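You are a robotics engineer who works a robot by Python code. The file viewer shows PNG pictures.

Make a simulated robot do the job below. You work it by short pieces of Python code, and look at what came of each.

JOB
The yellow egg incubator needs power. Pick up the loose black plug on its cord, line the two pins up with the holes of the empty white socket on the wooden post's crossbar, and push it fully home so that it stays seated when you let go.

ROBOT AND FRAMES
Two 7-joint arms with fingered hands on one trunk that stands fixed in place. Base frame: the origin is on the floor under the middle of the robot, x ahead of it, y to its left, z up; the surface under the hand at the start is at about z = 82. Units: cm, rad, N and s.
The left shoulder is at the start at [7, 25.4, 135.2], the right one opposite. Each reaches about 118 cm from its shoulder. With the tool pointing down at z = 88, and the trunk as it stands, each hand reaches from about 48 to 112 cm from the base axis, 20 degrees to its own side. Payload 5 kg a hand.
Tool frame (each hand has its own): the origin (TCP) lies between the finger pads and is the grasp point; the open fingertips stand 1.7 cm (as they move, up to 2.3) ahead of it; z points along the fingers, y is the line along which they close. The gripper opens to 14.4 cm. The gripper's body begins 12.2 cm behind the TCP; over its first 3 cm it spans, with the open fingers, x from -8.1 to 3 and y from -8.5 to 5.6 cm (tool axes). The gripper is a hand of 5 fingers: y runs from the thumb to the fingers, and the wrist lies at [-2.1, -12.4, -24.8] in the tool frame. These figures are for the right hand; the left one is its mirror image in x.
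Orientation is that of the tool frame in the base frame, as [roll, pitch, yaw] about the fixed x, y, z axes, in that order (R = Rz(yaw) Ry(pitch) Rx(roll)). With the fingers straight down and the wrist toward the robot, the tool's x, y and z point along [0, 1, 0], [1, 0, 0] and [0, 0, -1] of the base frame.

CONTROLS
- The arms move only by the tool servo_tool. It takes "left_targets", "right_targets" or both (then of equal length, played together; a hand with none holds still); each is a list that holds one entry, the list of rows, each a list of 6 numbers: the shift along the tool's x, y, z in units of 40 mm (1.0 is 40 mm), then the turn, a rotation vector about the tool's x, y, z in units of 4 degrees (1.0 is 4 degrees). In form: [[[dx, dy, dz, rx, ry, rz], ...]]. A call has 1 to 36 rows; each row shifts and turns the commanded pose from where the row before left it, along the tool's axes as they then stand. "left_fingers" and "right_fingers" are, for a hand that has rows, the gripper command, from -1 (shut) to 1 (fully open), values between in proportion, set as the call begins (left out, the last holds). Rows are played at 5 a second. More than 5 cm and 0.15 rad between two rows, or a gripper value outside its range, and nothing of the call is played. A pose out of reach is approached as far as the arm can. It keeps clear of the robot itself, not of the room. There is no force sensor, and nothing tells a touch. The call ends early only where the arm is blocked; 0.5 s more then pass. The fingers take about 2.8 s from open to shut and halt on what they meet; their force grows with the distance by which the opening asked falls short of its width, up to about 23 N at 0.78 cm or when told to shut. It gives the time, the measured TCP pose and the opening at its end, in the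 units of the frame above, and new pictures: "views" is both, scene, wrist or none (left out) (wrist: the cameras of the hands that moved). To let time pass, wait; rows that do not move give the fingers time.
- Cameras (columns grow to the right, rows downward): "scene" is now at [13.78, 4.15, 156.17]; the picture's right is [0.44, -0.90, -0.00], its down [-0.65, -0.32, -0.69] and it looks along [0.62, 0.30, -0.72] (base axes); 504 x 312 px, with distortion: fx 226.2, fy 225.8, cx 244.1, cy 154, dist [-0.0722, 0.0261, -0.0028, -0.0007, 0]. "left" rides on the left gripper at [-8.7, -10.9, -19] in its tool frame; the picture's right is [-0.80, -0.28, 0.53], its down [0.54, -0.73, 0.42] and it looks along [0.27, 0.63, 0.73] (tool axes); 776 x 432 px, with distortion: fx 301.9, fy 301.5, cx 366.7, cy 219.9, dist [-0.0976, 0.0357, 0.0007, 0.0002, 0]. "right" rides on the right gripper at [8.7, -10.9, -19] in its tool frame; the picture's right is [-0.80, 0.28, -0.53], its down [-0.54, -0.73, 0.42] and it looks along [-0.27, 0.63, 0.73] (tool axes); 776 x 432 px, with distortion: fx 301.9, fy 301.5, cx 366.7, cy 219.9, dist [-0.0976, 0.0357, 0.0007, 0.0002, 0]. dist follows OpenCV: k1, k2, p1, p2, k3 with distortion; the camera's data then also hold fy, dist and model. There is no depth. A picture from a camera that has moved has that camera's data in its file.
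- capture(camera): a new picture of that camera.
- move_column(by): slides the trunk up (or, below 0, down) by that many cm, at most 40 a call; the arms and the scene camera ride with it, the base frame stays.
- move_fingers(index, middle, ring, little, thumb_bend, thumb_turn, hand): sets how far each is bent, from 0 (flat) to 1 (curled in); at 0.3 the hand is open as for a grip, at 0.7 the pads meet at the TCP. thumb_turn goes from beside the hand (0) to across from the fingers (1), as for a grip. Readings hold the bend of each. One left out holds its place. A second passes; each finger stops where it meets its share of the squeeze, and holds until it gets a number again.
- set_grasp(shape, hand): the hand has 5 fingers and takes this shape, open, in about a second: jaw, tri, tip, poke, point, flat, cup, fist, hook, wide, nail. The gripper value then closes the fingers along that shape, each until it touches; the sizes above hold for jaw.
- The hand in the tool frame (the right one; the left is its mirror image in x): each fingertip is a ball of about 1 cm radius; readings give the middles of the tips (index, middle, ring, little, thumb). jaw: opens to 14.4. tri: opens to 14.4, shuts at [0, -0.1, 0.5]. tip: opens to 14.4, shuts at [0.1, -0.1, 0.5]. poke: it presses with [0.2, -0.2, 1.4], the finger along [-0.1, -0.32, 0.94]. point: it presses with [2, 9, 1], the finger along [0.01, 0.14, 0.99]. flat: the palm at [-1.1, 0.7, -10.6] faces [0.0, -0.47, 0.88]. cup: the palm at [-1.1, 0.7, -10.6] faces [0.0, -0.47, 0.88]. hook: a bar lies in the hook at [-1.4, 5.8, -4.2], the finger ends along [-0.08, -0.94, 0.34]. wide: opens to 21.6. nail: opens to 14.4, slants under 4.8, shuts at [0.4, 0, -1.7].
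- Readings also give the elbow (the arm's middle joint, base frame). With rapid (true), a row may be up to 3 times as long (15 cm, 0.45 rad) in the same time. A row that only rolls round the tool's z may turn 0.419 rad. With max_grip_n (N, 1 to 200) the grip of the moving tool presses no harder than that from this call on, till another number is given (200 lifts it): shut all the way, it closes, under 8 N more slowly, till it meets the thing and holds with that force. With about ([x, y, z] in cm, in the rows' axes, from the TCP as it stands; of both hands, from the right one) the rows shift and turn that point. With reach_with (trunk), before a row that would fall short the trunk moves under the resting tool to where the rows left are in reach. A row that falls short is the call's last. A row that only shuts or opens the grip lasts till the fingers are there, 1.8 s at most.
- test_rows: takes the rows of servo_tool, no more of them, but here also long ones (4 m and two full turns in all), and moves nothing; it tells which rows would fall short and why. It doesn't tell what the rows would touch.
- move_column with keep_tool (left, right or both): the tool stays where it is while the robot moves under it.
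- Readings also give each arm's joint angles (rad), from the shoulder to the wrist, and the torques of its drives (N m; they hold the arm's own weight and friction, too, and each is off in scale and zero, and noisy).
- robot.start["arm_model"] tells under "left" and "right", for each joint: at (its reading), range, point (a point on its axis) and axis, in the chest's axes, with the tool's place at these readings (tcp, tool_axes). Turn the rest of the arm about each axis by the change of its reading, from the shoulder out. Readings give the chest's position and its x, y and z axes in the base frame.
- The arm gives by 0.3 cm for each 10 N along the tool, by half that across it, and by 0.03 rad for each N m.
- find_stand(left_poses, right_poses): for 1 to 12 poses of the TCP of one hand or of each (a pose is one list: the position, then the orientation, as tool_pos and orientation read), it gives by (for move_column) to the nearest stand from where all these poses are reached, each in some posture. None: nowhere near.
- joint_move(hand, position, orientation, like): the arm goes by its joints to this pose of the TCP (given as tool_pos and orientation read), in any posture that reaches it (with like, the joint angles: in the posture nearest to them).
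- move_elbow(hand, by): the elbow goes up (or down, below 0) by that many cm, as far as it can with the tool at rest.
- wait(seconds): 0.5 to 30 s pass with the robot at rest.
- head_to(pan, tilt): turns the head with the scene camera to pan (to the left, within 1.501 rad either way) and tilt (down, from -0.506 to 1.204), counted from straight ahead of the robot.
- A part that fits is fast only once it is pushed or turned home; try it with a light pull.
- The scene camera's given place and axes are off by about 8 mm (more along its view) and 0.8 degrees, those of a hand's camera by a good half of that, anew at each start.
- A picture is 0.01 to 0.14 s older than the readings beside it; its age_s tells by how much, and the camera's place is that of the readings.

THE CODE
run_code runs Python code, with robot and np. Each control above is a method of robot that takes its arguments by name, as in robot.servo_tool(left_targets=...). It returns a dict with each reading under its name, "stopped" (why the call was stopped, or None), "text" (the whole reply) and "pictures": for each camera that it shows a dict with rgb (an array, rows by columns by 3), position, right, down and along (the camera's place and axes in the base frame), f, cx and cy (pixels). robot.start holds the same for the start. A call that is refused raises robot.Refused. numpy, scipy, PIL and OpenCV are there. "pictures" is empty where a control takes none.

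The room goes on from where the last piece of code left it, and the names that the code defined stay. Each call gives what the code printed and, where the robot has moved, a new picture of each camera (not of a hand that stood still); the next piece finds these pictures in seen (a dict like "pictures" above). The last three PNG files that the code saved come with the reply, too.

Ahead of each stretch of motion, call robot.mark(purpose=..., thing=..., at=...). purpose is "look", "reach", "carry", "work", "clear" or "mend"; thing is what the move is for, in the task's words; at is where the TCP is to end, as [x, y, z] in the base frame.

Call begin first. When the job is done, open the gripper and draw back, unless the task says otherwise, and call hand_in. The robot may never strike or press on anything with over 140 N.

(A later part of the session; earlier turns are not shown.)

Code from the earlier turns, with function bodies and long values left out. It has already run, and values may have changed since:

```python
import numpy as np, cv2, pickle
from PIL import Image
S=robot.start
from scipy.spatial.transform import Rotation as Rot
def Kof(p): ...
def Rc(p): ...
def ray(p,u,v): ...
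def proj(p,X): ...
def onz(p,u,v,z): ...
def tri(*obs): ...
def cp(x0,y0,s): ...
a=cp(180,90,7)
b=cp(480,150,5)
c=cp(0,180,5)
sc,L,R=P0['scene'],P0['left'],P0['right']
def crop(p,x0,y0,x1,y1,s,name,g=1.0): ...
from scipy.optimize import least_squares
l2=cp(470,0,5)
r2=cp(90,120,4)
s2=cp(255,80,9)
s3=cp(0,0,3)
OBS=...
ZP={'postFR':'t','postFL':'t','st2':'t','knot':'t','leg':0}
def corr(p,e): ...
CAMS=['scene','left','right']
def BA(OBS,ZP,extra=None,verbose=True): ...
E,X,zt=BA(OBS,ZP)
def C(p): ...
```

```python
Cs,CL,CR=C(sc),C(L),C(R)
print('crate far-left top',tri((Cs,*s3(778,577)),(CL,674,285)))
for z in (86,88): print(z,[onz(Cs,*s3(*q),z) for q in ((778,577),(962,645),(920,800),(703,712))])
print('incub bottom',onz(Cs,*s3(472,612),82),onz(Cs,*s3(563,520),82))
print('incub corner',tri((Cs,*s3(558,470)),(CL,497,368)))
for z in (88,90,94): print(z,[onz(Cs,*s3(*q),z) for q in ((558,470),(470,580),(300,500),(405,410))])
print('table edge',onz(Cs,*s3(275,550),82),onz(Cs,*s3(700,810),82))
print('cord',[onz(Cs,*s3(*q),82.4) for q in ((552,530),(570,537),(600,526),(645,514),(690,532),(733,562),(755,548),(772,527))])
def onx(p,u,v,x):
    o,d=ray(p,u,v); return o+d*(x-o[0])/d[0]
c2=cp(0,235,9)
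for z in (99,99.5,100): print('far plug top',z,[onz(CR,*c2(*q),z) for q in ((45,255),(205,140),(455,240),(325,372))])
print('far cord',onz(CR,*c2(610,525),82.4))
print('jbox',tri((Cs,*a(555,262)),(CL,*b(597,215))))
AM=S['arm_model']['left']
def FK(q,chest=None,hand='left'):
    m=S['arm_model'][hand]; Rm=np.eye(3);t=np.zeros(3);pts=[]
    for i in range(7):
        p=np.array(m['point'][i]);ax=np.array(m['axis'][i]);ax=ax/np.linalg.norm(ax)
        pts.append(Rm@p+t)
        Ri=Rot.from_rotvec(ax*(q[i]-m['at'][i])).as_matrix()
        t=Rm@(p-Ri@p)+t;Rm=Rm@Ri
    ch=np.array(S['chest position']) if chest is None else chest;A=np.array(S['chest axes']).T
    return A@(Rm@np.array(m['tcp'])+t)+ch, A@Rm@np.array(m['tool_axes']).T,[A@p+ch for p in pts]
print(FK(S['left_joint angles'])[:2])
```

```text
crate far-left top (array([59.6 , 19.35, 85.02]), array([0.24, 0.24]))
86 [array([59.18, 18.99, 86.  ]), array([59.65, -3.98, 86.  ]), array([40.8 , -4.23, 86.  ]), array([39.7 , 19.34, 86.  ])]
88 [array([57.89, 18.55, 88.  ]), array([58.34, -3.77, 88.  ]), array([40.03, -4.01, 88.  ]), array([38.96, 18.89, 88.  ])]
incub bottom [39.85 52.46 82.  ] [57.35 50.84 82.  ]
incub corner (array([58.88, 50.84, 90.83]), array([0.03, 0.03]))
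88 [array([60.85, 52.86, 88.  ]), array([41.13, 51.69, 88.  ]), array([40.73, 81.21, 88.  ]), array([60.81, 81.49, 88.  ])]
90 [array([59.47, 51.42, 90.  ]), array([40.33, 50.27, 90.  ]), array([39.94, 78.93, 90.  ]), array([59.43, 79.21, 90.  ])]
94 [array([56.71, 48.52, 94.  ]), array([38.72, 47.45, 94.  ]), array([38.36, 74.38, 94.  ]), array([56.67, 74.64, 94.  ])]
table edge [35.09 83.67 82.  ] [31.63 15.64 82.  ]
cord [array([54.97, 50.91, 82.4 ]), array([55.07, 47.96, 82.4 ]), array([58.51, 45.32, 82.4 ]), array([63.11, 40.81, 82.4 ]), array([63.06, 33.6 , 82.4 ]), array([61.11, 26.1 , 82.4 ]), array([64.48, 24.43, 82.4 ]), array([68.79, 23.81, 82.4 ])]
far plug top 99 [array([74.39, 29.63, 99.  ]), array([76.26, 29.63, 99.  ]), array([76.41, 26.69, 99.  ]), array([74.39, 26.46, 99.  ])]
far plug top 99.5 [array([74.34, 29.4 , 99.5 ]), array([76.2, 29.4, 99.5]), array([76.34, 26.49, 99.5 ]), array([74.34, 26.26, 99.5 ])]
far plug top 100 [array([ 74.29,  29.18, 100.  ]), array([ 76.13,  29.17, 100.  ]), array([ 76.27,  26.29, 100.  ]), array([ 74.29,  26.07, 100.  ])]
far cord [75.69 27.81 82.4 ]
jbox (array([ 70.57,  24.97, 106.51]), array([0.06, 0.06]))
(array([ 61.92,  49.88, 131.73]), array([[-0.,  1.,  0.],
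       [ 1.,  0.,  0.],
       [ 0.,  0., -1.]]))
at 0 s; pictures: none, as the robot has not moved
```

```python
from scipy.interpolate import PchipInterpolator, CubicSpline
from scipy.spatial.transform import RotationSpline, Slerp
ST=dict(S)
def pose(r=None,h='left'):
    r=r or ST; return np.array(r[h+'_tool_pos'],float),Rot.from_euler('xyz',r[h+'_orientation'])
def Rtool(yaw,phi):
    # y along +Y turned by yaw; phi: tool z from straight down toward +X
    M=np.array([[-1,0,0],[0,1,0],[0,0,-1.]]).T
    return Rot.from_euler('z',yaw,degrees=True)*Rot.from_euler('y',-phi,degrees=True)*Rot.from_matrix(M)
def path(wps,n,ease=True):
    P=np.array([w[0] for w in wps],float);Rs=Rot.concatenate([w[1] for w in wps])
    d=[max(np.linalg.norm(P[i+1]-P[i])/4,(Rs[i].inv()*Rs[i+1]).magnitude()/0.13,1e-3) for i in range(len(P)-1)]
    s=np.r_[0,np.cumsum(d)];s/=s[-1]
    t=np.arange(1,n+1)/n
    if ease:
        v=np.minimum(1,np.minimum(np.arange(1,n+1),np.arange(n,0,-1))/3.0);t=np.cumsum(v)/v.sum()
    t=np.clip(t,0,1)
    pp=PchipInterpolator(s,P)(t)
    rv=np.array([(Rs[0].inv()*r).as_rotvec() for r in Rs]); rr=PchipInterpolator(s,rv)(t)
    return [(pp[i],Rs[0]*Rot.from_rotvec(rr[i])) for i in range(n)]
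def rows_of(p0,ps):
    rows=[];p,r=p0
    for q,s in ps:
        rows.append(list(r.inv().apply(q-p)/4)+list(np.degrees((r.inv()*s).as_rotvec())/4));p,r=q,s
    rows=np.array(rows)
    assert np.linalg.norm(rows[:,:3],axis=1).max()*4<4.95 and np.radians(np.linalg.norm(rows[:,3:],axis=1).max()*4)<0.149,(np.linalg.norm(rows[:,:3],axis=1).max()*4,np.radians(np.linalg.norm(rows[:,3:],axis=1).max()*4))
    return rows.tolist()
print(Rtool(9,55).as_matrix(), Rtool(-90,0).as_euler('xyz'))
CMD=pose()
wps=[CMD,((54,45,125),Rtool(-70,10)),((53,31,110),Rtool(-25,36)),((59,22,95),Rtool(9,55))]
ps=path(wps,24)
rows=rows_of(CMD,ps)
print(robot.test_rows(left_targets=[rows])['text'])
ps2=ps+path([ps[-1],((74.3,24,85.4),Rtool(9,55))],8)
print(robot.test_rows(left_targets=[rows_of(CMD,ps2)])['text'])
HP=np.array([[-.9,9,1.5],[6,9,-2],[0,-9.3,1],[2.1,-12.4,-24.8],[-8.7,-10.9,-19],[8.2,5,-11]])
for p,r in ps2[::2]: print(p,'|',*[x for x in (r.apply(HP)+p).round(0)])
```

```text
[[-0.57 -0.16  0.81]
 [-0.09  0.99  0.13]
 [-0.82  0.   -0.57]] [3.14 0.   1.57]
left hand would fall short: row 10, 11, 12, 13, 14, 15, 16, 17, 18, 19, 20, 21, 22, 23, 24 (row 10: joint 4 at its end (1 is at the shoulder); short by 2.0 cm and 0.087 rad; another posture of the arm reaches the last pose; with reach_with the robot looks for a place from which the rows are in reach)
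left fingertips at the last pose, as now bent (base frame): [[58.6, 29.9, 95.6], [57.3, 29.8, 93.5], [55.5, 29.6, 92.0], [52.2, 28.8, 91.7], [60.5, 13.6, 95.0]]
left hand would fall short: row 10, 11, 12, 13, 14, 15, 16, 17, 18, 19, 20, 21, 22, 23, 24 (row 10: joint 4 at its end (1 is at the shoulder); short by 2.0 cm and 0.087 rad; another posture of the arm reaches the last pose; with reach_with the robot looks for a place from which the rows are in reach)
left fingertips at the last pose, as now bent (base frame): [[73.9, 31.9, 86.0], [72.6, 31.8, 83.9], [70.8, 31.6, 82.4], [67.5, 30.8, 82.1], [75.8, 15.6, 85.4]]
[ 61.71  49.75 130.81] | [ 71.  49. 129.] [ 71.  56. 133.] [ 52.  49. 130.] [ 49.  52. 156.] [ 51.  41. 150.] [ 66.  58. 142.]
[ 57.42  47.84 128.41] | [ 66.  48. 127.] [ 65.  55. 130.] [ 48.  46. 127.] [ 45.  50. 153.] [ 48.  39. 148.] [ 61.  58. 139.]
[ 54.15  45.43 125.5 ] | [ 63.  47. 124.] [ 61.  54. 127.] [ 45.  42. 125.] [ 40.  47. 150.] [ 46.  37. 146.] [ 56.  56. 135.]
[ 53.68  42.82 122.61] | [ 62.  46. 121.] [ 59.  53. 123.] [ 46.  38. 122.] [ 39.  44. 146.] [ 46.  34. 143.] [ 53.  55. 131.]
[ 53.38  40.02 119.78] | [ 61.  44. 119.] [ 57.  50. 120.] [ 46.  34. 119.] [ 37.  41. 142.] [ 46.  32. 141.] [ 51.  52. 127.]
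[ 53.17  37.13 116.92] | [ 61.  43. 116.] [ 55.  48. 116.] [ 47.  30. 116.] [ 36.  37. 138.] [ 45.  29. 138.] [ 48.  49. 123.]
[ 53.05  34.27 113.93] | [ 60.  41. 113.] [ 53.  45. 113.] [ 48.  26. 113.] [ 34.  32. 134.] [ 45.  27. 135.] [ 46.  46. 119.]
[ 53.    31.55 110.72] | [ 58.  39. 110.] [ 52.  42. 109.] [ 49.  23. 110.] [ 33.  28. 130.] [ 45.  24. 131.] [ 44.  42. 115.]
[ 53.37  29.02 107.2 ] | [ 58.  37. 107.] [ 51.  39. 105.] [ 51.  20. 106.] [ 33.  23. 125.] [ 45.  20. 127.] [ 42.  38. 110.]
[ 54.7   26.59 103.38] | [ 58.  35. 103.] [ 51.  36. 101.] [ 54.  17. 103.] [ 34.  17. 120.] [ 46.  17. 123.] [ 42.  34. 105.]
[56.69 24.25 99.29] | [58. 33. 99.] [51. 33. 96.] [57. 15. 99.] [ 36.  12. 114.] [ 48.  13. 118.] [ 43.  29. 100.]
[58.61 22.37 95.73] | [59. 32. 96.] [52. 31. 92.] [61. 13. 95.] [ 39.   7. 109.] [ 50.  10. 114.] [44. 26. 96.]
[59.85 22.11 94.47] | [60. 31. 94.] [53. 30. 91.] [62. 13. 94.] [ 41.   6. 107.] [ 51.  10. 112.] [46. 25. 94.]
[64.1  22.67 91.8 ] | [64. 32. 92.] [58. 31. 88.] [66. 14. 91.] [ 45.   7. 104.] [ 55.  10. 110.] [50. 25. 91.]
[69.2  23.33 88.6 ] | [70. 32. 88.] [63. 31. 85.] [71. 14. 88.] [ 50.   8. 101.] [ 60.  11. 107.] [55. 26. 88.]
[73.45 23.89 85.93] | [74. 33. 86.] [67. 32. 82.] [76. 15. 85.] [54.  8. 98.] [ 65.  11. 104.] [59. 27. 86.]
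at 0 s; pictures: scene
```

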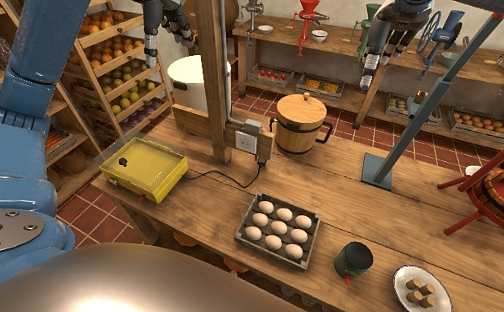

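```python
RNG=np.array(AM['range']); q0=np.array(S['left_joint angles']); CH=np.array(S['chest position'])
def IK(p,r,qi,dz=0,w=0.05):
    ch=CH+[0,0,dz];Rm=r.as_matrix()
    def f(q):
        t,M,_=FK(q,ch)
        lim=np.maximum(0,np.maximum(q-(RNG[:,1]-0.3),(RNG[:,0]+0.3)-q))
        return np.r_[(t-p),20*Rot.from_matrix(Rm.T@M).as_rotvec(),w*(q-qi)*3,lim*0.3]
    s=least_squares(f,np.clip(qi,RNG[:,0]+1e-3,RNG[:,1]-1e-3),bounds=(RNG[:,0],RNG[:,1]))
    return s.x,np.linalg.norm(s.fun[:6])
def follow(ps,qi,dz=0,every=3):
    for i,(p,r) in enumerate(ps):
        qi,e=IK(p,r,qi,dz)
        if i%every==0 or i==len(ps)-1:
            pts=FK(qi,CH+[0,0,dz])[2];print(i,p.round(0),qi,round(e,2),'elb',pts[3].round(0),'wr',pts[5].round(0))
    return qi
rng=np.random.default_rng(0)
def sols(p,r,dz=0,n=25):
    out=[]
    for k in range(n):
        qi=rng.uniform(RNG[:,0],RNG[:,1]) if k else q0
        q,e=IK(np.array(p,float),r,qi,dz,0.01)
        if e<0.1: out.append(q)
    out.sort(key=lambda q:np.linalg.norm(q-q0))
    for q in out[:8]: print('  ',q,'margin',np.minimum(q-RNG[:,0],RNG[:,1]-q).min().round(2),'elb',FK(q,CH+[0,0,dz])[2][3].round(0))
for dz in (0,15):
    print('dz',dz,'pick');sols((74.3,24,85.4),Rtool(9,55),dz)
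    print('insert');sols((68,29.7,97.7),Rtool(0,75),dz)
```

```text
dz 0 pick
   [ 0.29  0.29 -0.72  1.75 -0.7  -1.74  2.6 ] margin 0.27 elb [23. 37. 92.]
   [ 0.29  0.29 -0.71  1.75 -0.71 -1.73  2.59] margin 0.28 elb [22. 36. 92.]
   [ 0.27  0.27 -0.69  1.75 -0.72 -1.72  2.58] margin 0.29 elb [22. 36. 92.]
   [ 0.27  0.26 -0.68  1.75 -0.73 -1.71  2.57] margin 0.3 elb [22. 36. 92.]
   [ 0.08 -0.11 -0.27  1.75 -1.07 -1.36  2.29] margin 0.3 elb [14. 19. 89.]
   [ 0.07 -0.12 -0.26  1.75 -1.08 -1.34  2.28] margin 0.28 elb [14. 19. 89.]
   [ 0.07 -0.12 -0.26  1.75 -1.08 -1.34  2.28] margin 0.28 elb [14. 19. 89.]
   [ 1.43  0.38 -2.28  1.75  0.61 -1.79 -2.5 ] margin 0.21 elb [ 51.  40. 127.]
insert
   [ 0.11  0.57 -0.69  2.13 -0.84 -1.57  2.74] margin 0.26 elb [14. 49. 95.]
   [ 0.1   0.55 -0.66  2.13 -0.85 -1.55  2.73] margin 0.28 elb [14. 48. 95.]
   [ 0.09  0.54 -0.66  2.13 -0.85 -1.55  2.73] margin 0.28 elb [14. 48. 95.]
   [ 0.07  0.52 -0.63  2.13 -0.87 -1.53  2.7 ] margin 0.3 elb [13. 47. 94.]
   [-0.03  0.37 -0.47  2.13 -0.94 -1.38  2.58] margin 0.39 elb [ 9. 41. 91.]
   [-0.18 -0.11 -0.12  2.13  2.07  0.92 -0.87] margin 0.29 elb [ 2. 20. 89.]
   [-0.18 -0.1  -0.13  2.13  2.07  0.93 -0.86] margin 0.3 elb [ 2. 20. 89.]
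   [-0.08  0.26 -0.38  2.13  2.16  1.27 -0.63] margin 0.39 elb [ 7. 36. 90.]
dz 15 pick
   [ 0.2   0.18 -0.65  1.42 -0.84 -1.46  2.79] margin 0.21 elb [ 19.  32. 105.]
   [ 0.18  0.15 -0.6   1.42 -0.87 -1.44  2.77] margin 0.23 elb [ 18.  30. 105.]
   [ 0.15  0.11 -0.53  1.42 -0.93 -1.39  2.73] margin 0.27 elb [ 17.  29. 105.]
   [ 0.15  0.1  -0.53  1.42 -0.93 -1.39  2.73] margin 0.27 elb [ 17.  28. 104.]
   [ 0.06 -0.15 -0.19  1.42  1.93  1.13 -0.56] margin 0.25 elb [ 13.  18. 104.]
   [ 0.07 -0.08 -0.27  1.42 -1.14 -1.2   2.61] margin 0.32 elb [ 14.  20. 104.]
   [ 0.06 -0.13 -0.21  1.42  1.95  1.15 -0.55] margin 0.27 elb [ 13.  18. 104.]
   [ 0.06 -0.13 -0.21  1.42  1.95  1.15 -0.55] margin 0.27 elb [ 13.  18. 104.]
insert
   [-0.22 -0.13 -0.07  1.82  1.78  0.73 -0.45] margin 0.28 elb [  0.  19. 104.]
   [-0.22 -0.12 -0.08  1.82  1.79  0.74 -0.44] margin 0.29 elb [  0.  20. 104.]
   [-0.22 -0.11 -0.08  1.82  1.79  0.74 -0.44] margin 0.29 elb [  0.  20. 104.]
   [-0.    0.45 -0.66  1.82  2.12  1.35 -0.16] margin 0.66 elb [ 10.  44. 107.]
   [-0.19  0.07 -0.24  1.82 -1.25 -0.94  2.77] margin 0.23 elb [  1.  28. 104.]
   [-0.2   0.05 -0.22  1.82 -1.26 -0.92  2.76] margin 0.24 elb [  1.  27. 104.]
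   [-0.2   0.04 -0.21  1.82 -1.27 -0.91  2.76] margin 0.25 elb [  1.  26. 104.]
   [ 0.28  0.66 -1.09  1.82  2.35  1.62  0.05] margin 0.38 elb [ 19.  52. 113.]
at 0 s; pictures: none, as the robot has not moved
```

```python
BOX={'post':([68.7,39,82],[74.5,44.7,200]),'pipe':([69.5,37,103],[73,39,200]),'bar':([70.7,19.85,92],[73,64,103.8]),'plate':([69.6,25.7,93.6],[70.7,33.9,102.2]),
'jbox':([70.5,24.9,103.8],[73.3,33,106.6]),'crate':([39.5,-4,82],[59.7,19.4,86]),'eggs':([42,-2,82],[57.5,17.5,89]),'inc':([39,49,82],[60,80,97]),'table':([32,-100,70],[108,85,82.1])}
def handpts(op=6,curled=True):
    h=op/2+1;pts=[]
    def seg(a,b,r,n=6):
        for t in np.linspace(0,1,n): pts.append((*(np.array(a)*(1-t)+np.array(b)*t),r))
    seg((-.3,h,.5),(-1.2,4.8,-10.3),1.15); seg((0,-h,.4),(-.5,-6,-6),1.2); seg((-.5,-6,-6),(-1,-5,-13),2.3)
    for x in (1.5,3.9,6.2):
        seg((x,4.6,-10.5),(x,2.2,-5.7),1.2,3); seg((x,2.2,-5.7),(x,-1.5,-6.5),1.1,3)
        if not curled: seg((x,4.6,-10.5),(x,h,{1.5:.6,3.9:0,6.2:-2.2}[x]),1.1)
    for x in (-1,2.5,6.2): seg((x,3.5,-11),(x,-4,-15.5),2.2,4)
    seg((2.1,-5,-15.5),(2.1,-12.4,-24.8),4.5,4); pts.append((-8.7,-10.9,-19,3))
    return np.array(pts)
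def clear(p,r,**k):
    H=handpts(**k);W=r.apply(H[:,:3])+p;o={}
    for n,(lo,hi) in BOX.items():
        d=np.linalg.norm(np.maximum(0,np.maximum(np.array(lo)-W,W-np.array(hi))),axis=1)-H[:,3];o[n]=d.min()
    return o
def clearpath(ps,**k):
    cs=[clear(p,r,**k) for p,r in ps]; return {n:(round(float(min(c[n] for c in cs)),1),int(np.argmin([c[n] for c in cs]))) for n in BOX}
wps=[CMD,((59.5,46,122),Rtool(-80,3)),((59,35,107),Rtool(-45,22)),((62,22.5,93),Rtool(9,55))]
ps=path(wps,24)
print(clearpath(ps))
q=follow(ps,q0)
print(robot.test_rows(left_targets=[rows_of(CMD,ps)])['text'])
p2=path([ps[-1],((66,22.7,87.5),Rtool(9,55)),((74.3,24,85.4),Rtool(9,55))],6);q=follow(p2,q);print(clearpath(p2))
p3=path([p2[-1],((66,23,86),Rtool(9,55)),((59,29,85.4),Rtool(-45,55))],12);q=follow(p3,q);print(clearpath(p3))
p4=path([p3[-1],((59,29,85.4),Rtool(-45,-20))],12);q=follow(p4,q);print(clearpath(p4))
p5=path([p4[-1],((59,29,92),Rtool(-40,0)),((63,29.7,97.7),Rtool(0,70))],18);q=follow(p5,q);print(clearpath(p5))
p6=path([p5[-1],((68,29.7,97.7),Rtool(0,70))],4);q=follow(p6,q);print(clearpath(p6))
```

```text
{'post': (2.9, 0), 'pipe': (5.9, 9), 'bar': (6.7, 23), 'plate': (6.5, 23), 'jbox': (7.8, 13), 'crate': (4.6, 23), 'eggs': (2.3, 23), 'inc': (12.4, 13), 'table': (7.9, 23)}
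0 [ 62.  50. 130.] [ 0.84  1.19 -0.17  2.02  1.24 -1.77  0.5 ] 0.0 elb [ 23.  69. 126.] wr [ 50.  52. 155.]
3 [ 60.  47. 123.] [ 0.56  1.26 -0.07  2.19  1.18 -1.65  0.74] 0.0 elb [ 18.  70. 125.] wr [ 47.  48. 148.]
6 [ 59.  42. 116.] [ 0.39  1.19 -0.07  2.31  0.99 -1.64  1.07] 0.0 elb [ 17.  69. 120.] wr [ 45.  43. 141.]
9 [ 59.  37. 110.] [ 0.28  1.05 -0.13  2.42  0.71 -1.7   1.44] 0.0 elb [ 17.  66. 114.] wr [ 43.  38. 133.]
12 [ 59.  33. 105.] [ 0.26  0.95 -0.32  2.48  0.41 -1.76  1.78] 0.0 elb [ 17.  63. 109.] wr [ 42.  32. 127.]
15 [ 59.  30. 101.] [ 0.26  0.83 -0.55  2.47  0.06 -1.86  2.07] 0.0 elb [ 18.  59. 104.] wr [ 40.  25. 120.]
18 [60. 26. 97.] [ 0.13  0.52 -0.58  2.37 -0.43 -1.88  2.11] 0.0 elb [15. 47. 94.] wr [ 40.  17. 114.]
21 [62. 23. 94.] [-0.    0.19 -0.54  2.2  -0.89 -1.75  2.19] 0.0 elb [10. 32. 89.] wr [ 42.   9. 107.]
23 [62. 22. 93.] [-0.02  0.11 -0.54  2.13 -1.01 -1.72  2.27] 0.0 elb [ 9. 29. 88.] wr [ 43.   7. 106.]
every row is in reach
left fingertips at the last pose, as now bent (base frame): [[61.6, 30.4, 93.7], [60.3, 30.3, 91.5], [58.5, 30.2, 90.0], [55.2, 29.3, 89.7], [63.5, 14.1, 93.0]]
0 [63. 23. 92.] [-0.02  0.11 -0.54  2.09 -1.01 -1.7   2.3 ] 0.0 elb [ 9. 29. 88.] wr [ 43.   7. 104.]
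3 [70. 23. 86.] [ 0.08  0.1  -0.49  1.85 -0.94 -1.58  2.41] 0.0 elb [14. 28. 89.] wr [51.  8. 98.]
5 [74. 24. 85.] [ 0.15  0.09 -0.46  1.75 -0.91 -1.54  2.42] 0.0 elb [17. 28. 89.] wr [55.  8. 98.]
{'post': (9.8, 5), 'pipe': (13.4, 5), 'bar': (1.0, 5), 'plate': (2.1, 5), 'jbox': (9.9, 5), 'crate': (-0.6, 2), 'eggs': (-1.9, 4), 'inc': (21.0, 4), 'table': (0.3, 5)}
0 [73. 24. 86.] [ 0.13  0.09 -0.47  1.79 -0.92 -1.56  2.41] 0.0 elb [16. 28. 89.] wr [53.  8. 98.]
3 [65. 23. 86.] [-0.02  0.13 -0.52  1.96 -0.98 -1.61  2.41] 0.0 elb [ 9. 30. 89.] wr [45.  8. 99.]
6 [61. 24. 86.] [-0.15  0.31 -0.52  2.13 -0.83 -1.44  2.36] 0.0 elb [ 3. 38. 90.] wr [38. 14. 98.]
9 [59. 27. 86.] [-0.27  0.75 -0.44  2.23 -0.47 -0.98  2.36] 0.0 elb [  1.  56. 100.] wr [34. 29. 98.]
11 [59. 29. 85.] [-0.29  0.93 -0.41  2.19 -0.36 -0.73  2.38] 0.0 elb [  2.  62. 106.] wr [35. 35. 98.]
{'post': (8.7, 11), 'pipe': (14.0, 0), 'bar': (1.8, 0), 'plate': (3.2, 0), 'jbox': (10.6, 0), 'crate': (-0.4, 6), 'eggs': (-1.9, 0), 'inc': (6.4, 11), 'table': (0.3, 11)}
0 [59. 29. 85.] [-0.26  0.95 -0.44  2.2  -0.31 -0.78  2.34] 0.0 elb [  3.  63. 107.] wr [35. 35. 99.]
3 [59. 29. 85.] [ 0.    0.96 -0.59  2.27  0.   -1.21  2.  ] 0.0 elb [ 10.  63. 107.] wr [ 40.  31. 105.]
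6 [59. 29. 85.] [ 0.28  0.83 -0.72  2.22  0.14 -1.68  1.69] 0.0 elb [ 19.  58. 104.] wr [ 46.  25. 109.]
9 [59. 29. 85.] [ 0.7   0.77 -1.13  2.06  0.35 -2.01  1.68] 0.0 elb [ 31.  56. 109.] wr [ 53.  18. 110.]
11 [59. 29. 85.] [ 1.06  0.76 -1.55  1.98  0.63 -1.98  1.86] 0.0 elb [ 39.  55. 118.] wr [ 55.  16. 109.]
{'post': (8.0, 6), 'pipe': (9.3, 10), 'bar': (3.7, 11), 'plate': (2.6, 11), 'jbox': (7.8, 11), 'crate': (3.7, 11), 'eggs': (3.5, 11), 'inc': (6.5, 0), 'table': (0.7, 0)}
0 [59. 29. 86.] [ 1.18  0.78 -1.68  2.01  0.71 -1.91  1.96] 0.0 elb [ 40.  56. 121.] wr [ 54.  16. 110.]
3 [59. 29. 92.] [ 1.36  0.91 -1.8   2.2   0.73 -1.75  2.22] 0.0 elb [ 37.  60. 128.] wr [ 50.  20. 117.]
6 [59. 29. 94.] [ 1.32  1.03 -1.78  2.33  0.54 -1.67  2.45] 0.0 elb [ 33.  64. 128.] wr [ 45.  23. 117.]
9 [60. 29. 96.] [ 1.22  1.08 -1.77  2.4   0.28 -1.68  2.73] 0.0 elb [ 30.  65. 126.] wr [ 41.  24. 115.]
12 [61. 29. 97.] [ 0.81  1.04 -1.45  2.4  -0.08 -1.8   2.85] 0.0 elb [ 27.  64. 117.] wr [ 38.  22. 111.]
15 [62. 30. 98.] [ 0.3   0.82 -0.97  2.3  -0.56 -1.81  2.79] 0.0 elb [ 19.  58. 103.] wr [ 38.  19. 106.]
17 [63. 30. 98.] [ 0.14  0.67 -0.8   2.25 -0.75 -1.74  2.75] 0.0 elb [15. 53. 98.] wr [ 39.  17. 104.]
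{'post': (6.2, 17), 'pipe': (7.1, 3), 'bar': (3.9, 0), 'plate': (2.8, 0), 'jbox': (5.7, 2), 'crate': (4.5, 0), 'eggs': (3.9, 0), 'inc': (10.7, 10), 'table': (2.4, 0)}
0 [64. 30. 98.] [ 0.13  0.65 -0.77  2.24 -0.75 -1.72  2.72] 0.0 elb [15. 52. 97.] wr [ 40.  17. 104.]
3 [68. 30. 98.] [ 0.19  0.61 -0.74  2.16 -0.72 -1.67  2.7 ] 0.0 elb [17. 50. 97.] wr [ 44.  17. 104.]
{'post': (4.2, 3), 'pipe': (4.9, 3), 'bar': (1.0, 3), 'plate': (-0.1, 3), 'jbox': (5.2, 3), 'crate': (10.6, 0), 'eggs': (9.4, 0), 'inc': (13.5, 0), 'table': (10.5, 0)}
at 0 s; pictures: scene
```

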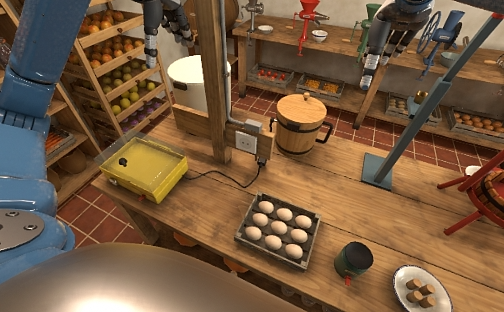

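```python
print('egg',tri((Cs,*s3(798,621)),(CL,742,293)))
def plan(dz,yaw2=-45,place=(59,29,85.4),th=20):
    wps=[CMD,((59.5,46,122),Rtool(-80,3)),((59,35,107),Rtool(-45,22)),((62,22.5,93),Rtool(9,53))]
    qi,_=IK(*CMD,q0,dz)
    ps=path(wps,24);q=follow(ps,qi,dz,6)
    p2=path([ps[-1],((74.3,24,85.4),Rtool(9,53))],6);q=follow(p2,q,dz,6)
    p3=path([p2[-1],((66,23,86),Rtool(9,53)),(place,Rtool(yaw2,53))],12);q=follow(p3,q,dz,6)
    p4=path([p3[-1],(place,Rtool(yaw2,-th))],12);q=follow(p4,q,dz,4)
    p5=path([p4[-1],((59,29,92),Rtool(yaw2+5,0)),((63,29.7,97.7),Rtool(0,90-th))],18);q=follow(p5,q,dz,4)
    p6=path([p5[-1],((68,29.7,97.7),Rtool(0,90-th))],4);q=follow(p6,q,dz,6)
plan(8,-70)
```

```text
egg (array([55.13, 14.43, 85.14]), array([0.18, 0.18]))
0 [ 62.  50. 130.] [ 0.54  1.13  0.02  2.08  1.13 -1.7   0.46] 0.0 elb [ 20.  68. 128.] wr [ 50.  52. 155.]
6 [ 59.  42. 116.] [ 0.18  0.95  0.07  2.32  0.77 -1.68  0.91] 0.0 elb [ 15.  64. 117.] wr [ 46.  43. 141.]
12 [ 59.  33. 105.] [-0.    0.61 -0.12  2.41  0.13 -1.68  1.44] 0.0 elb [ 10.  52. 105.] wr [ 42.  32. 127.]
18 [60. 26. 97.] [-0.1   0.28 -0.39  2.26 -0.6  -1.59  1.95] 0.0 elb [ 6. 37. 98.] wr [ 40.  17. 114.]
23 [62. 23. 93.] [-0.08  0.08 -0.5   1.99 -1.02 -1.6   2.38] 0.0 elb [ 6. 28. 96.] wr [ 43.   7. 106.]
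0 [63. 23. 92.] [-0.06  0.08 -0.49  1.96 -1.01 -1.59  2.39] 0.0 elb [ 7. 28. 96.] wr [ 44.   7. 106.]
5 [74. 24. 85.] [ 0.13  0.05 -0.44  1.6  -0.94 -1.44  2.51] 0.0 elb [16. 26. 97.] wr [55.  8. 99.]
0 [72. 24. 86.] [ 0.09  0.06 -0.44  1.64 -0.95 -1.45  2.5 ] 0.0 elb [14. 27. 97.] wr [53.  8. 99.]
6 [61. 24. 86.] [-0.21  0.38 -0.5   2.02 -0.78 -1.21  2.42] 0.0 elb [ 1. 41. 99.] wr [37. 17. 99.]
11 [59. 29. 85.] [-0.07  1.08 -0.66  1.88 -0.33 -0.18  2.36] 0.0 elb [  8.  66. 119.] wr [40. 45. 99.]
0 [59. 29. 85.] [-0.01  1.11 -0.73  1.9  -0.3  -0.23  2.33] 0.0 elb [  9.  66. 120.] wr [ 40.  44. 100.]
4 [59. 29. 85.] [ 0.38  1.14 -1.08  2.07  0.14 -0.81  1.81] 0.0 elb [ 17.  67. 123.] wr [ 43.  36. 107.]
8 [59. 29. 85.] [ 0.58  0.92 -1.2   2.07  0.21 -1.46  1.48] 0.0 elb [ 25.  61. 118.] wr [ 47.  25. 110.]
11 [59. 29. 85.] [ 0.66  0.79 -1.27  2.    0.18 -1.72  1.36] 0.0 elb [ 29.  56. 116.] wr [ 50.  19. 109.]
0 [59. 29. 86.] [ 0.65  0.82 -1.25  2.03  0.19 -1.7   1.37] 0.0 elb [ 29.  57. 117.] wr [ 49.  20. 111.]
4 [59. 29. 93.] [ 0.56  1.03 -1.07  2.22  0.29 -1.44  1.65] 0.0 elb [ 23.  64. 121.] wr [ 46.  27. 117.]
8 [60. 29. 96.] [ 0.37  1.12 -0.97  2.29  0.06 -1.26  2.11] 0.0 elb [ 17.  66. 122.] wr [ 41.  30. 116.]
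12 [61. 29. 97.] [ 0.18  1.   -0.92  2.28 -0.38 -1.38  2.59] 0.0 elb [ 14.  63. 116.] wr [ 37.  27. 111.]
16 [63. 30. 98.] [-0.01  0.61 -0.72  2.12 -0.83 -1.54  2.78] 0.0 elb [  9.  50. 104.] wr [ 38.  18. 105.]
17 [63. 30. 98.] [-0.04  0.54 -0.66  2.1  -0.9  -1.52  2.78] 0.0 elb [  8.  47. 102.] wr [ 39.  17. 104.]
0 [64. 30. 98.] [-0.05  0.5  -0.62  2.08 -0.9  -1.48  2.75] 0.0 elb [  8.  46. 101.] wr [ 40.  17. 104.]
3 [68. 30. 98.] [ 0.    0.45 -0.58  2.01 -0.88 -1.43  2.71] 0.0 elb [ 10.  44. 100.] wr [ 44.  17. 104.]
at 0 s; pictures: none, as the robot has not moved
```

```python
PICS=[]
def upd(r):
    global ST
    ST=r
    for k,p in r['pictures'].items():
        p['cam']=k; p['tool']=pose(r,k) if k!='scene' else None
    return r
def show(r):
    print('stopped',r['stopped'],'t',r['time_s']);
    for k in ('left_tool_pos','left_orientation','left_opening','left_bend','left_fingertips','left_joint angles','left_joint torques','left_elbow','chest position'): print(k,r.get(k))
def go(wps,n,fingers=None,views='both',ease=True,**k):
    global CMD
    ps=path([CMD]+wps,n,ease);rows=rows_of(CMD,ps)
    if fingers is not None:k['left_fingers']=fingers
    r=upd(robot.servo_tool(left_targets=[rows],views=views,**k));CMD=ps[-1]
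    p,R_=pose(r);print('err',p-CMD[0],np.degrees((R_*CMD[1].inv()).as_rotvec()));show(r);return r
robot.mark(purpose='reach',thing='loose black plug',at=[62,22.5,93])
r=upd(robot.move_column(by=8,keep_tool='left'));show(r)
r=upd(robot.set_grasp(shape='tip',hand='left'));show(r)
CMD=pose()
wps=[((59.5,46,122),Rtool(-80,3)),((59,35,107),Rtool(-45,22)),((62,22.5,93),Rtool(9,53))]
t=robot.test_rows(left_targets=[rows_of(CMD,path([CMD]+wps,24))])['text'];print(t)
if 'every row' in t:
    r=go(wps,24,fingers=0.0);V1=r['pictures']
```

```text
stopped None t 1.9
left_tool_pos [62.59, 50.08, 131.25]
left_orientation [-3.138, 0.001, 1.573]
left_opening 14.37
left_bend [0.3, 0.3, 0.3, 0.3, 0.3, 0.97]
left_fingertips [[-0.86, 8.15, 0.48], [1.65, 8.18, 0.58], [3.92, 8.39, 0.05], [6.04, 7.95, -2.66], [0.01, -8.29, 0.33]]
left_joint angles [0.565, 1.15, 0.009, 2.077, 1.162, -1.703, 0.461]
left_joint torques [32.71, 19.23, 16.28, 2.1, -1.36, 1.96, 0.03]
left_elbow [20.14, 68.43, 128.93]
chest position [0.94, 0.31, 143.12]
stopped None t 2.8
left_tool_pos [62.55, 50.09, 131.32]
left_orientation [-3.14, -0.001, 1.573]
left_opening 13.59
left_bend [0.31, 0.9, 0.94, 0.93, 0.31, 0.97]
left_fingertips [[-0.1, 8.06, 0.48], [1.3, -0.51, -5.99], [3.59, -1.05, -7.5], [5.22, -1.32, -7.98], [0.01, -8.29, 0.33]]
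left_joint angles [0.565, 1.15, 0.009, 2.079, 1.162, -1.703, 0.461]
left_joint torques [32.1, 18.64, 16.02, 1.85, -1.47, 2.0, -0.05]
left_elbow [20.14, 68.43, 128.93]
chest position [0.92, 0.32, 143.13]
every row is in reach
left fingertips at the last pose, as now bent (base frame): [[61.1, 30.4, 93.0], [56.4, 20.9, 95.8], [53.9, 20.1, 94.9], [52.6, 19.6, 93.9], [63.5, 14.2, 93.0]]
err [ 0.11 -0.07  0.16] [ 0.21 -0.08 -0.  ]
stopped None t 8.8
left_tool_pos [62.11, 22.43, 93.16]
left_orientation [3.136, 0.927, -2.989]
left_opening 7.14
left_bend [0.5, 0.93, 0.95, 0.96, 0.5, 1.0]
left_fingertips [[-0.06, 4.57, 0.64], [1.21, -0.48, -6.72], [3.62, -0.95, -7.84], [5.22, -1.21, -8.87], [0.01, -4.83, 0.46]]
left_joint angles [-0.052, 0.143, -0.557, 2.007, -0.979, -1.667, 2.412]
left_joint torques [20.1, -1.12, 2.6, 12.22, -4.4, 0.91, -0.19]
left_elbow [7.63, 30.11, 96.67]
chest position [0.56, -0.09, 143.25]
at 9 s; pictures: scene, right, left
```

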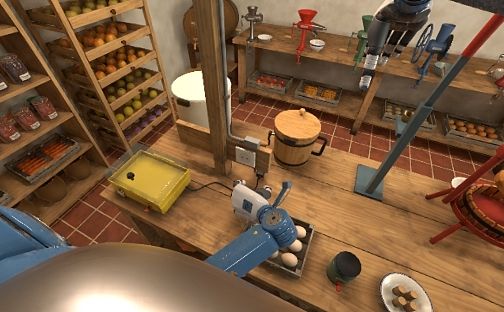

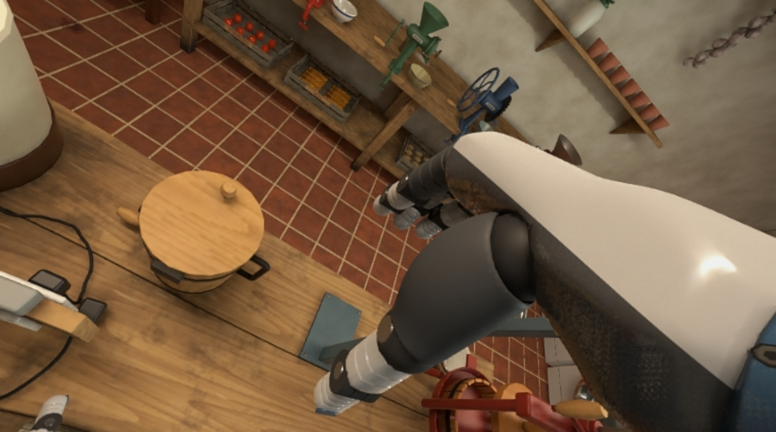

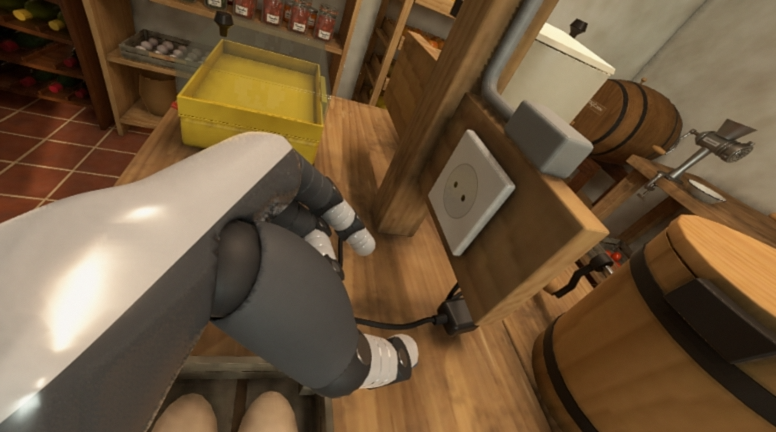

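```python
L1=V1['left'];print(V1.keys(),L1['age_s'],seen['left']['age_s'])
def tag(d):
    for k,p in d.items(): p['cam']=k; p['tool']=pose(ST,k) if k!='scene' else None
    return d
V1=tag(seen);L1=V1['left'];R1=V1['right'];S1=V1['scene']
crop(L1,410,270,500,350,12,'a.png',0.55)
crop(L1,400,80,630,340,4,'b.png',0.7)
crop(R1,0,250,130,420,6,'c.png',0.6)
```

```text
dict_keys(['scene', 'left']) 0.032 0.032
at 9 s; pictures: a.png, b.png, c.png
```

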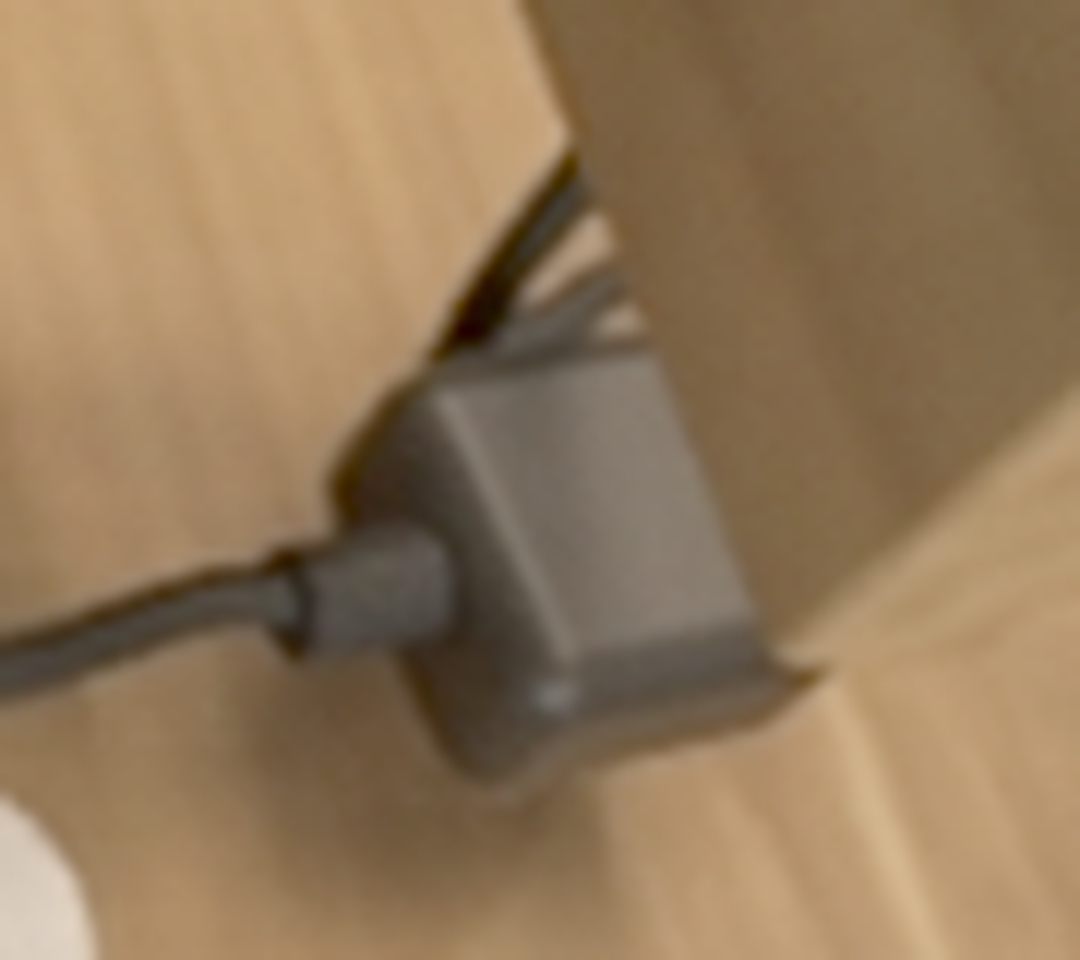

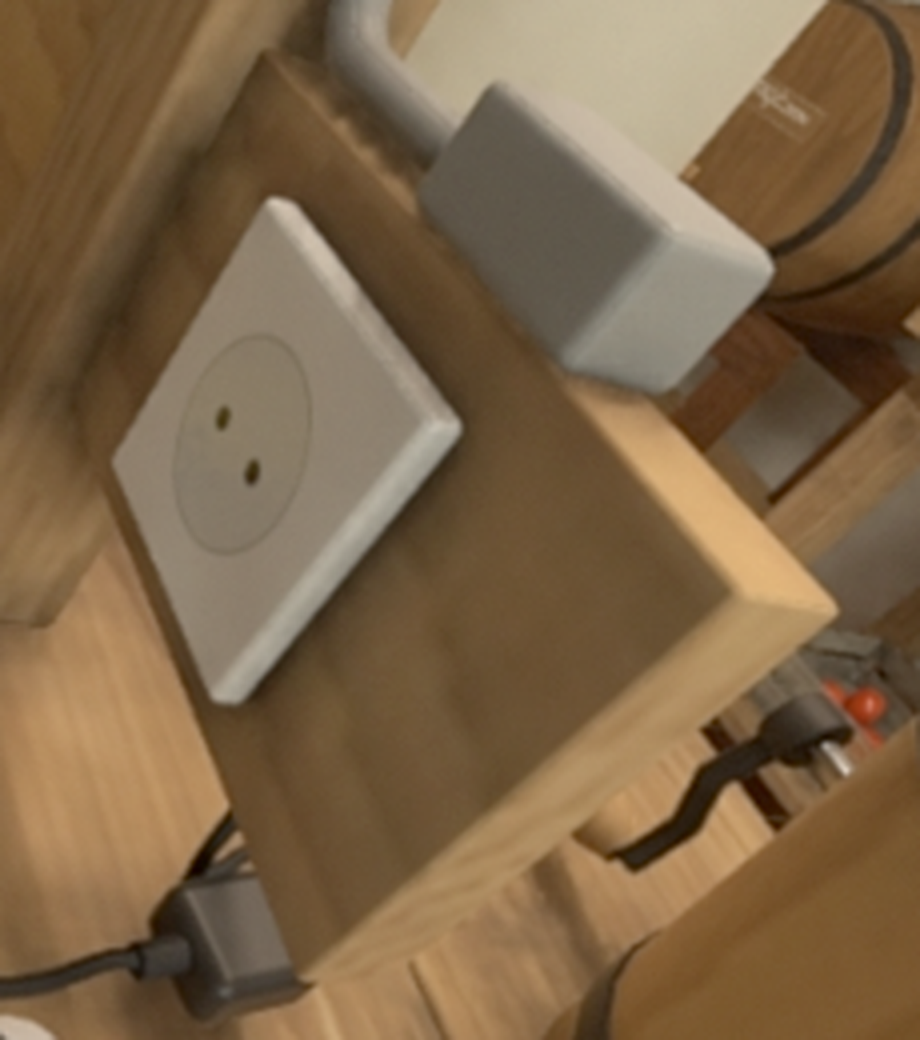

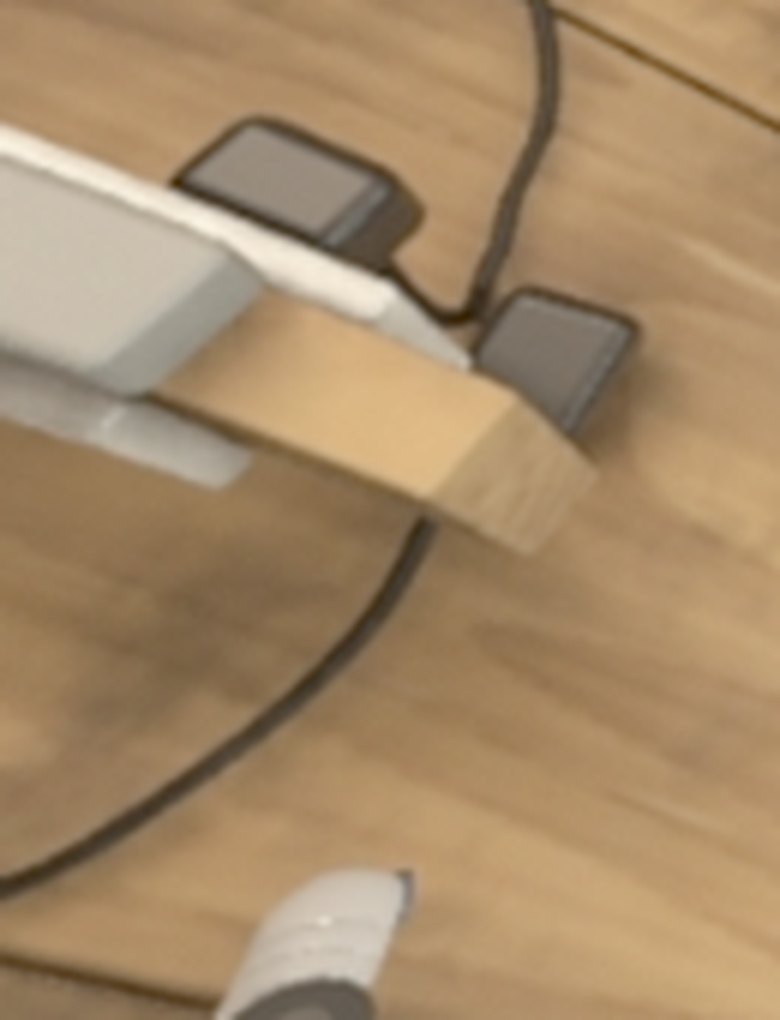

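```python
b1=cp(400,80,4);a1=cp(410,270,12);c1=cp(0,250,6)
OBS['holeL'].append((L1,*b1(223,418)));OBS['holeR'].append((L1,*b1(252,472)))
OBS['barTF']+=[(L1,*b1(738,598)),(R1,*c1(427,503))];OBS['barTB']+=[(L1,*b1(838,610)),(R1,*c1(517,397))];OBS['barBF']+=[(L1,*b1(302,982)),(R1,*c1(527,556))]
OBS['plateTL'].append((L1,*b1(267,200)));OBS['plateTR'].append((L1,*b1(446,424)));OBS['plateBL'].append((L1,*b1(112,462)))
OBS['postFR'].append((L1,380.5,235))
E,X,zt=BA(OBS,ZP)
Cs,CL,CR,CL1,CR1=[C(p) for p in (sc,L,R,L1,R1)]
a0=cp(240,145,20)
print('boot end',tri((CL1,*a1(290,605)),(Cs,*a0(402,437)),(CL,*b(562,455))))
print('rear top R',tri((CL1,*a1(565,680)),(Cs,*a0(492,372))))
print('rear top L',tri((CL1,*a1(437,392)),(Cs,*a0(385,330))))
print('far L',tri((CR,*c2(712,485)),(CR1,*c1(528,297))),'far R',tri((CR,*c2(895,540)),(CR1,*c1(630,328))))
for z in (83,84,85,86,87):
    print(z,'L1 left edge',onz(CL1,*a1(437,385),z),onz(CL1,*a1(650,352),z),' right edge',onz(CL1,*a1(565,680),z),onz(CL1,*a1(760,650),z),onz(CL1,*a1(825,672),z))
    print('   R',onz(CR,*c2(712,480),z),onz(CR,*c2(620,585),z),onz(CR,*c2(895,540),z),onz(CR,*c2(778,715),z))
```

```text
zt 82.20527114672645 cost 28.994281763596504
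scene [ 0.35  0.08 -0.07] [0.17 0.46 0.04]
left [-0.24 -0.08  0.49] [ 0.42 -0.36 -0.13]
right [-0.18  0.16 -0.38] [0.13 0.11 0.24]
holeL [69.75 30.88 98.26] [0.4, 0.1, 0.0]
holeR [69.76 29.   98.26] [0.4, 0.2, 0.1]
barTF [ 70.86  20.02 104.05] [0.7, 0.4, 0.1, 0.1, 1.3]
barTB [ 73.09  20.06 104.14] [0.2, 0.5, 1.3, 0.1, 0.2]
barBF [70.9  20.03 92.39] [0.4, 0.2, 0.5, 0.0, 0.6]
plateTL [ 70.01  34.1  102.24] [0.4, 0.9, 0.4]
plateTR [ 70.08  25.76 102.4 ] [0.5, 0.4, 0.2]
plateBL [69.84 33.96 94.23] [0.3, 1.0, 0.2]
postFR [69.58 38.93 82.18] [0.9, 2.7, 0.7]
postFL [69.19 44.74 82.22] [0.4, 0.2]
kink [60.92 26.05 83.28] [0.3, 0.1]
knob [ 99.61  16.01 106.99] [0.5, 0.1, 0.1]
st1 [102.9  -15.91  83.17] [0.1, 0.4, 0.4]
st2 [ 85.18 -16.21  82.2 ] [0.2, 0.4, 0.4]
st3 [102.5  -27.15  84.05] [0.3, 0.6]
scr1 [101.95 -16.85  83.59] [0.3, 0.4]
scr2 [ 86.01 -16.88  83.61] [0.1, 0.2]
scr3 [101.84 -26.53  83.86] [0.1, 0.1]
hinge [ 83.06  13.56 102.81] [1.1, 0.3, 0.1]
knot [77.04 13.26 82.23] [1.1, 0.2]
leg [237.78 -27.12  -0.  ] [0.2, 0.1]
boot end (array([72.25, 24.2 , 85.07]), array([0.07, 0.1 , 0.12]))
rear top R (array([73.83, 22.91, 86.21]), array([0.15, 0.15]))
rear top L (array([72.36, 24.81, 87.88]), array([0.02, 0.02]))
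far L (array([76.32, 24.91, 90.57]), array([0., 0.])) far R (array([76.95, 22.77, 88.68]), array([0.04, 0.04]))
83 L1 left edge [76.28 27.88 83.  ] [79.19 28.38 83.  ]  right edge [76.59 24.57 83.  ] [79.12 24.9  83.  ] [79.83 24.65 83.  ]
   R [77.3  27.26 83.  ] [75.2  27.09 83.  ] [77.7 24.2 83. ] [74.38 23.61 83.  ]
84 L1 left edge [75.49 27.27 84.  ] [78.29 27.75 84.  ]  right edge [75.79 24.08 84.  ] [78.22 24.39 84.  ] [78.91 24.16 84.  ]
   R [77.18 26.96 84.  ] [75.11 26.79 84.  ] [77.58 23.94 84.  ] [74.3  23.36 84.  ]
85 L1 left edge [74.69 26.66 85.  ] [77.4  27.12 85.  ]  right edge [74.99 23.58 85.  ] [77.33 23.89 85.  ] [78.   23.66 85.  ]
   R [77.06 26.66 85.  ] [75.02 26.49 85.  ] [77.45 23.69 85.  ] [74.22 23.12 85.  ]
86 L1 left edge [73.9  26.04 86.  ] [76.5  26.49 86.  ]  right edge [74.18 23.09 86.  ] [76.44 23.38 86.  ] [77.08 23.16 86.  ]
   R [76.94 26.35 86.  ] [74.93 26.19 86.  ] [77.32 23.43 86.  ] [74.15 22.87 86.  ]
87 L1 left edge [73.11 25.43 87.  ] [75.61 25.86 87.  ]  right edge [73.38 22.6  87.  ] [75.55 22.88 87.  ] [76.16 22.67 87.  ]
   R [76.81 26.05 87.  ] [74.84 25.89 87.  ] [77.19 23.18 87.  ] [74.07 22.62 87.  ]
at 9 s; pictures: none, as the robot has not moved
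```

```python
OBS['postFR']=OBS['postFR'][:2]
E,X,zt=BA(OBS,ZP,verbose=False);print(zt,{k:(E[k][:3],np.degrees(E[k][3:])) for k in E});print({k:X[k] for k in ('holeL','holeR','barBF','barTB','postFR','kink')})
Cs,CL,CR,CL1,CR1=[C(p) for p in (sc,L,R,L1,R1)]
def plugmodel(c,Rp,l=3.5,w=3.2,t=2.1,pinx=0.0):
    # plug axes: x toward nose (away from the cord), y width, z toward the back (pins along -z)
    V=np.array([[sx*l/2,sy*w/2,sz*t/2] for sx in(-1,1) for sy in(-1,1) for sz in(-1,1)])
    ed=[(V[i],V[j]) for i in range(8) for j in range(i) if np.sum(V[i]!=V[j])==1]
    ed+=[(np.array([pinx,s*.95,-t/2]),np.array([pinx,s*.95,-t/2-1.9])) for s in(-1,1)]+[(np.array([-l/2,0,0]),np.array([-l/2-1.5,0,0]))]
    return [(Rp.apply(a_)+c,Rp.apply(b_)+c) for a_,b_ in ed]
def over(p,box,s,edges,name=None,g=0.6,pts=()):
    x0,y0,x1,y1=box
    im=(p['rgb'][y0:y1,x0:x1]/255.)**g*255
    im=np.array(Image.fromarray(im.astype(np.uint8)).resize((int((x1-x0)*s),int((y1-y0)*s)),Image.LANCZOS))
    f=lambda u:tuple(int(round(v)) for v in ((u[0]+.5-x0)*s,(u[1]+.5-y0)*s))
    for a_,b_ in edges:
        u=proj(p,[a_,b_]);cv2.line(im,f(u[0]),f(u[1]),(0,255,0),1,cv2.LINE_AA)
    for q_ in pts: cv2.circle(im,f(proj(p,q_)[0]),4,(255,0,0),1,cv2.LINE_AA)
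    if name: Image.fromarray(im).save(name)
    return im
print('boot',tri((CL1,*a1(290,605)),(Cs,*a0(402,437)),(CL,*b(562,455))))
for z in (85.5,86):
    print(z,'L1 left edge',onz(CL1,*a1(437,385),z),onz(CL1,*a1(650,352),z),' right edge',onz(CL1,*a1(565,680),z),onz(CL1,*a1(760,650),z))
    print('   R',onz(CR,*c2(712,480),z),onz(CR,*c2(620,585),z),onz(CR,*c2(895,540),z),onz(CR,*c2(778,715),z))
ed=plugmodel(np.array([75.45,24.65,85.0]),Rot.from_euler('z',9,degrees=True))
ims=[over(CL1,(425,280,495,350),8,ed),over(CR,(50,265,120,335),8,ed),over(Cs,(245,148,280,183),16,ed)]
Image.fromarray(np.hstack(ims)).save('a.png')
o,d1=ray(CL1,*a1(578,175));_,d2=ray(CL1,*a1(455,345));n=np.cross(d1,d2)
for uv in ((470,420),(520,478),(560,515),(600,525)):
    o2,d=ray(CR,*c2(*uv));print('hanging cord',o2+d*(n@(o-o2))/(n@d))
print('scene',[onx(Cs,*a0(318,v),75.3) for v in (210,300)])
```

```text
82.31089427675944 {'scene': (array([ 0.4 ,  0.12, -0.2 ]), array([ 0.1 ,  0.38, -0.06])), 'left': (array([-0.44, -0.04,  0.63]), array([ 0.19, -0.1 , -0.3 ])), 'right': (array([-0.21,  0.14, -0.35]), array([0.08, 0.07, 0.16]))}
{'holeL': array([69.71, 30.89, 98.07]), 'holeR': array([69.72, 29.  , 98.07]), 'barBF': array([70.84, 20.  , 92.28]), 'barTB': array([ 73.05,  20.09, 103.99]), 'postFR': array([68.86, 39.19, 82.32]), 'kink': array([60.74, 26.01, 83.23])}
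boot (array([72.16, 24.16, 84.95]), array([0.06, 0.12, 0.08]))
85.5 L1 left edge [74.2  26.19 85.5 ] [76.85 26.65 85.5 ]  right edge [74.49 23.21 85.5 ] [76.79 23.5  85.5 ]
   R [76.91 26.48 85.5 ] [74.9  26.31 85.5 ] [77.3  23.54 85.5 ] [74.11 22.97 85.5 ]
86 L1 left edge [73.8  25.89 86.  ] [76.4  26.34 86.  ]  right edge [74.09 22.96 86.  ] [76.34 23.25 86.  ]
   R [76.85 26.33 86.  ] [74.85 26.16 86.  ] [77.24 23.41 86.  ] [74.07 22.85 86.  ]
hanging cord [75.7  28.25 90.18]
hanging cord [75.46 27.78 88.18]
hanging cord [75.38 27.5  86.44]
hanging cord [75.67 27.54 84.55]
scene [array([75.3 , 27.64, 87.11]), array([75.3 , 27.51, 84.35])]
at 9 s; pictures: a.png
```

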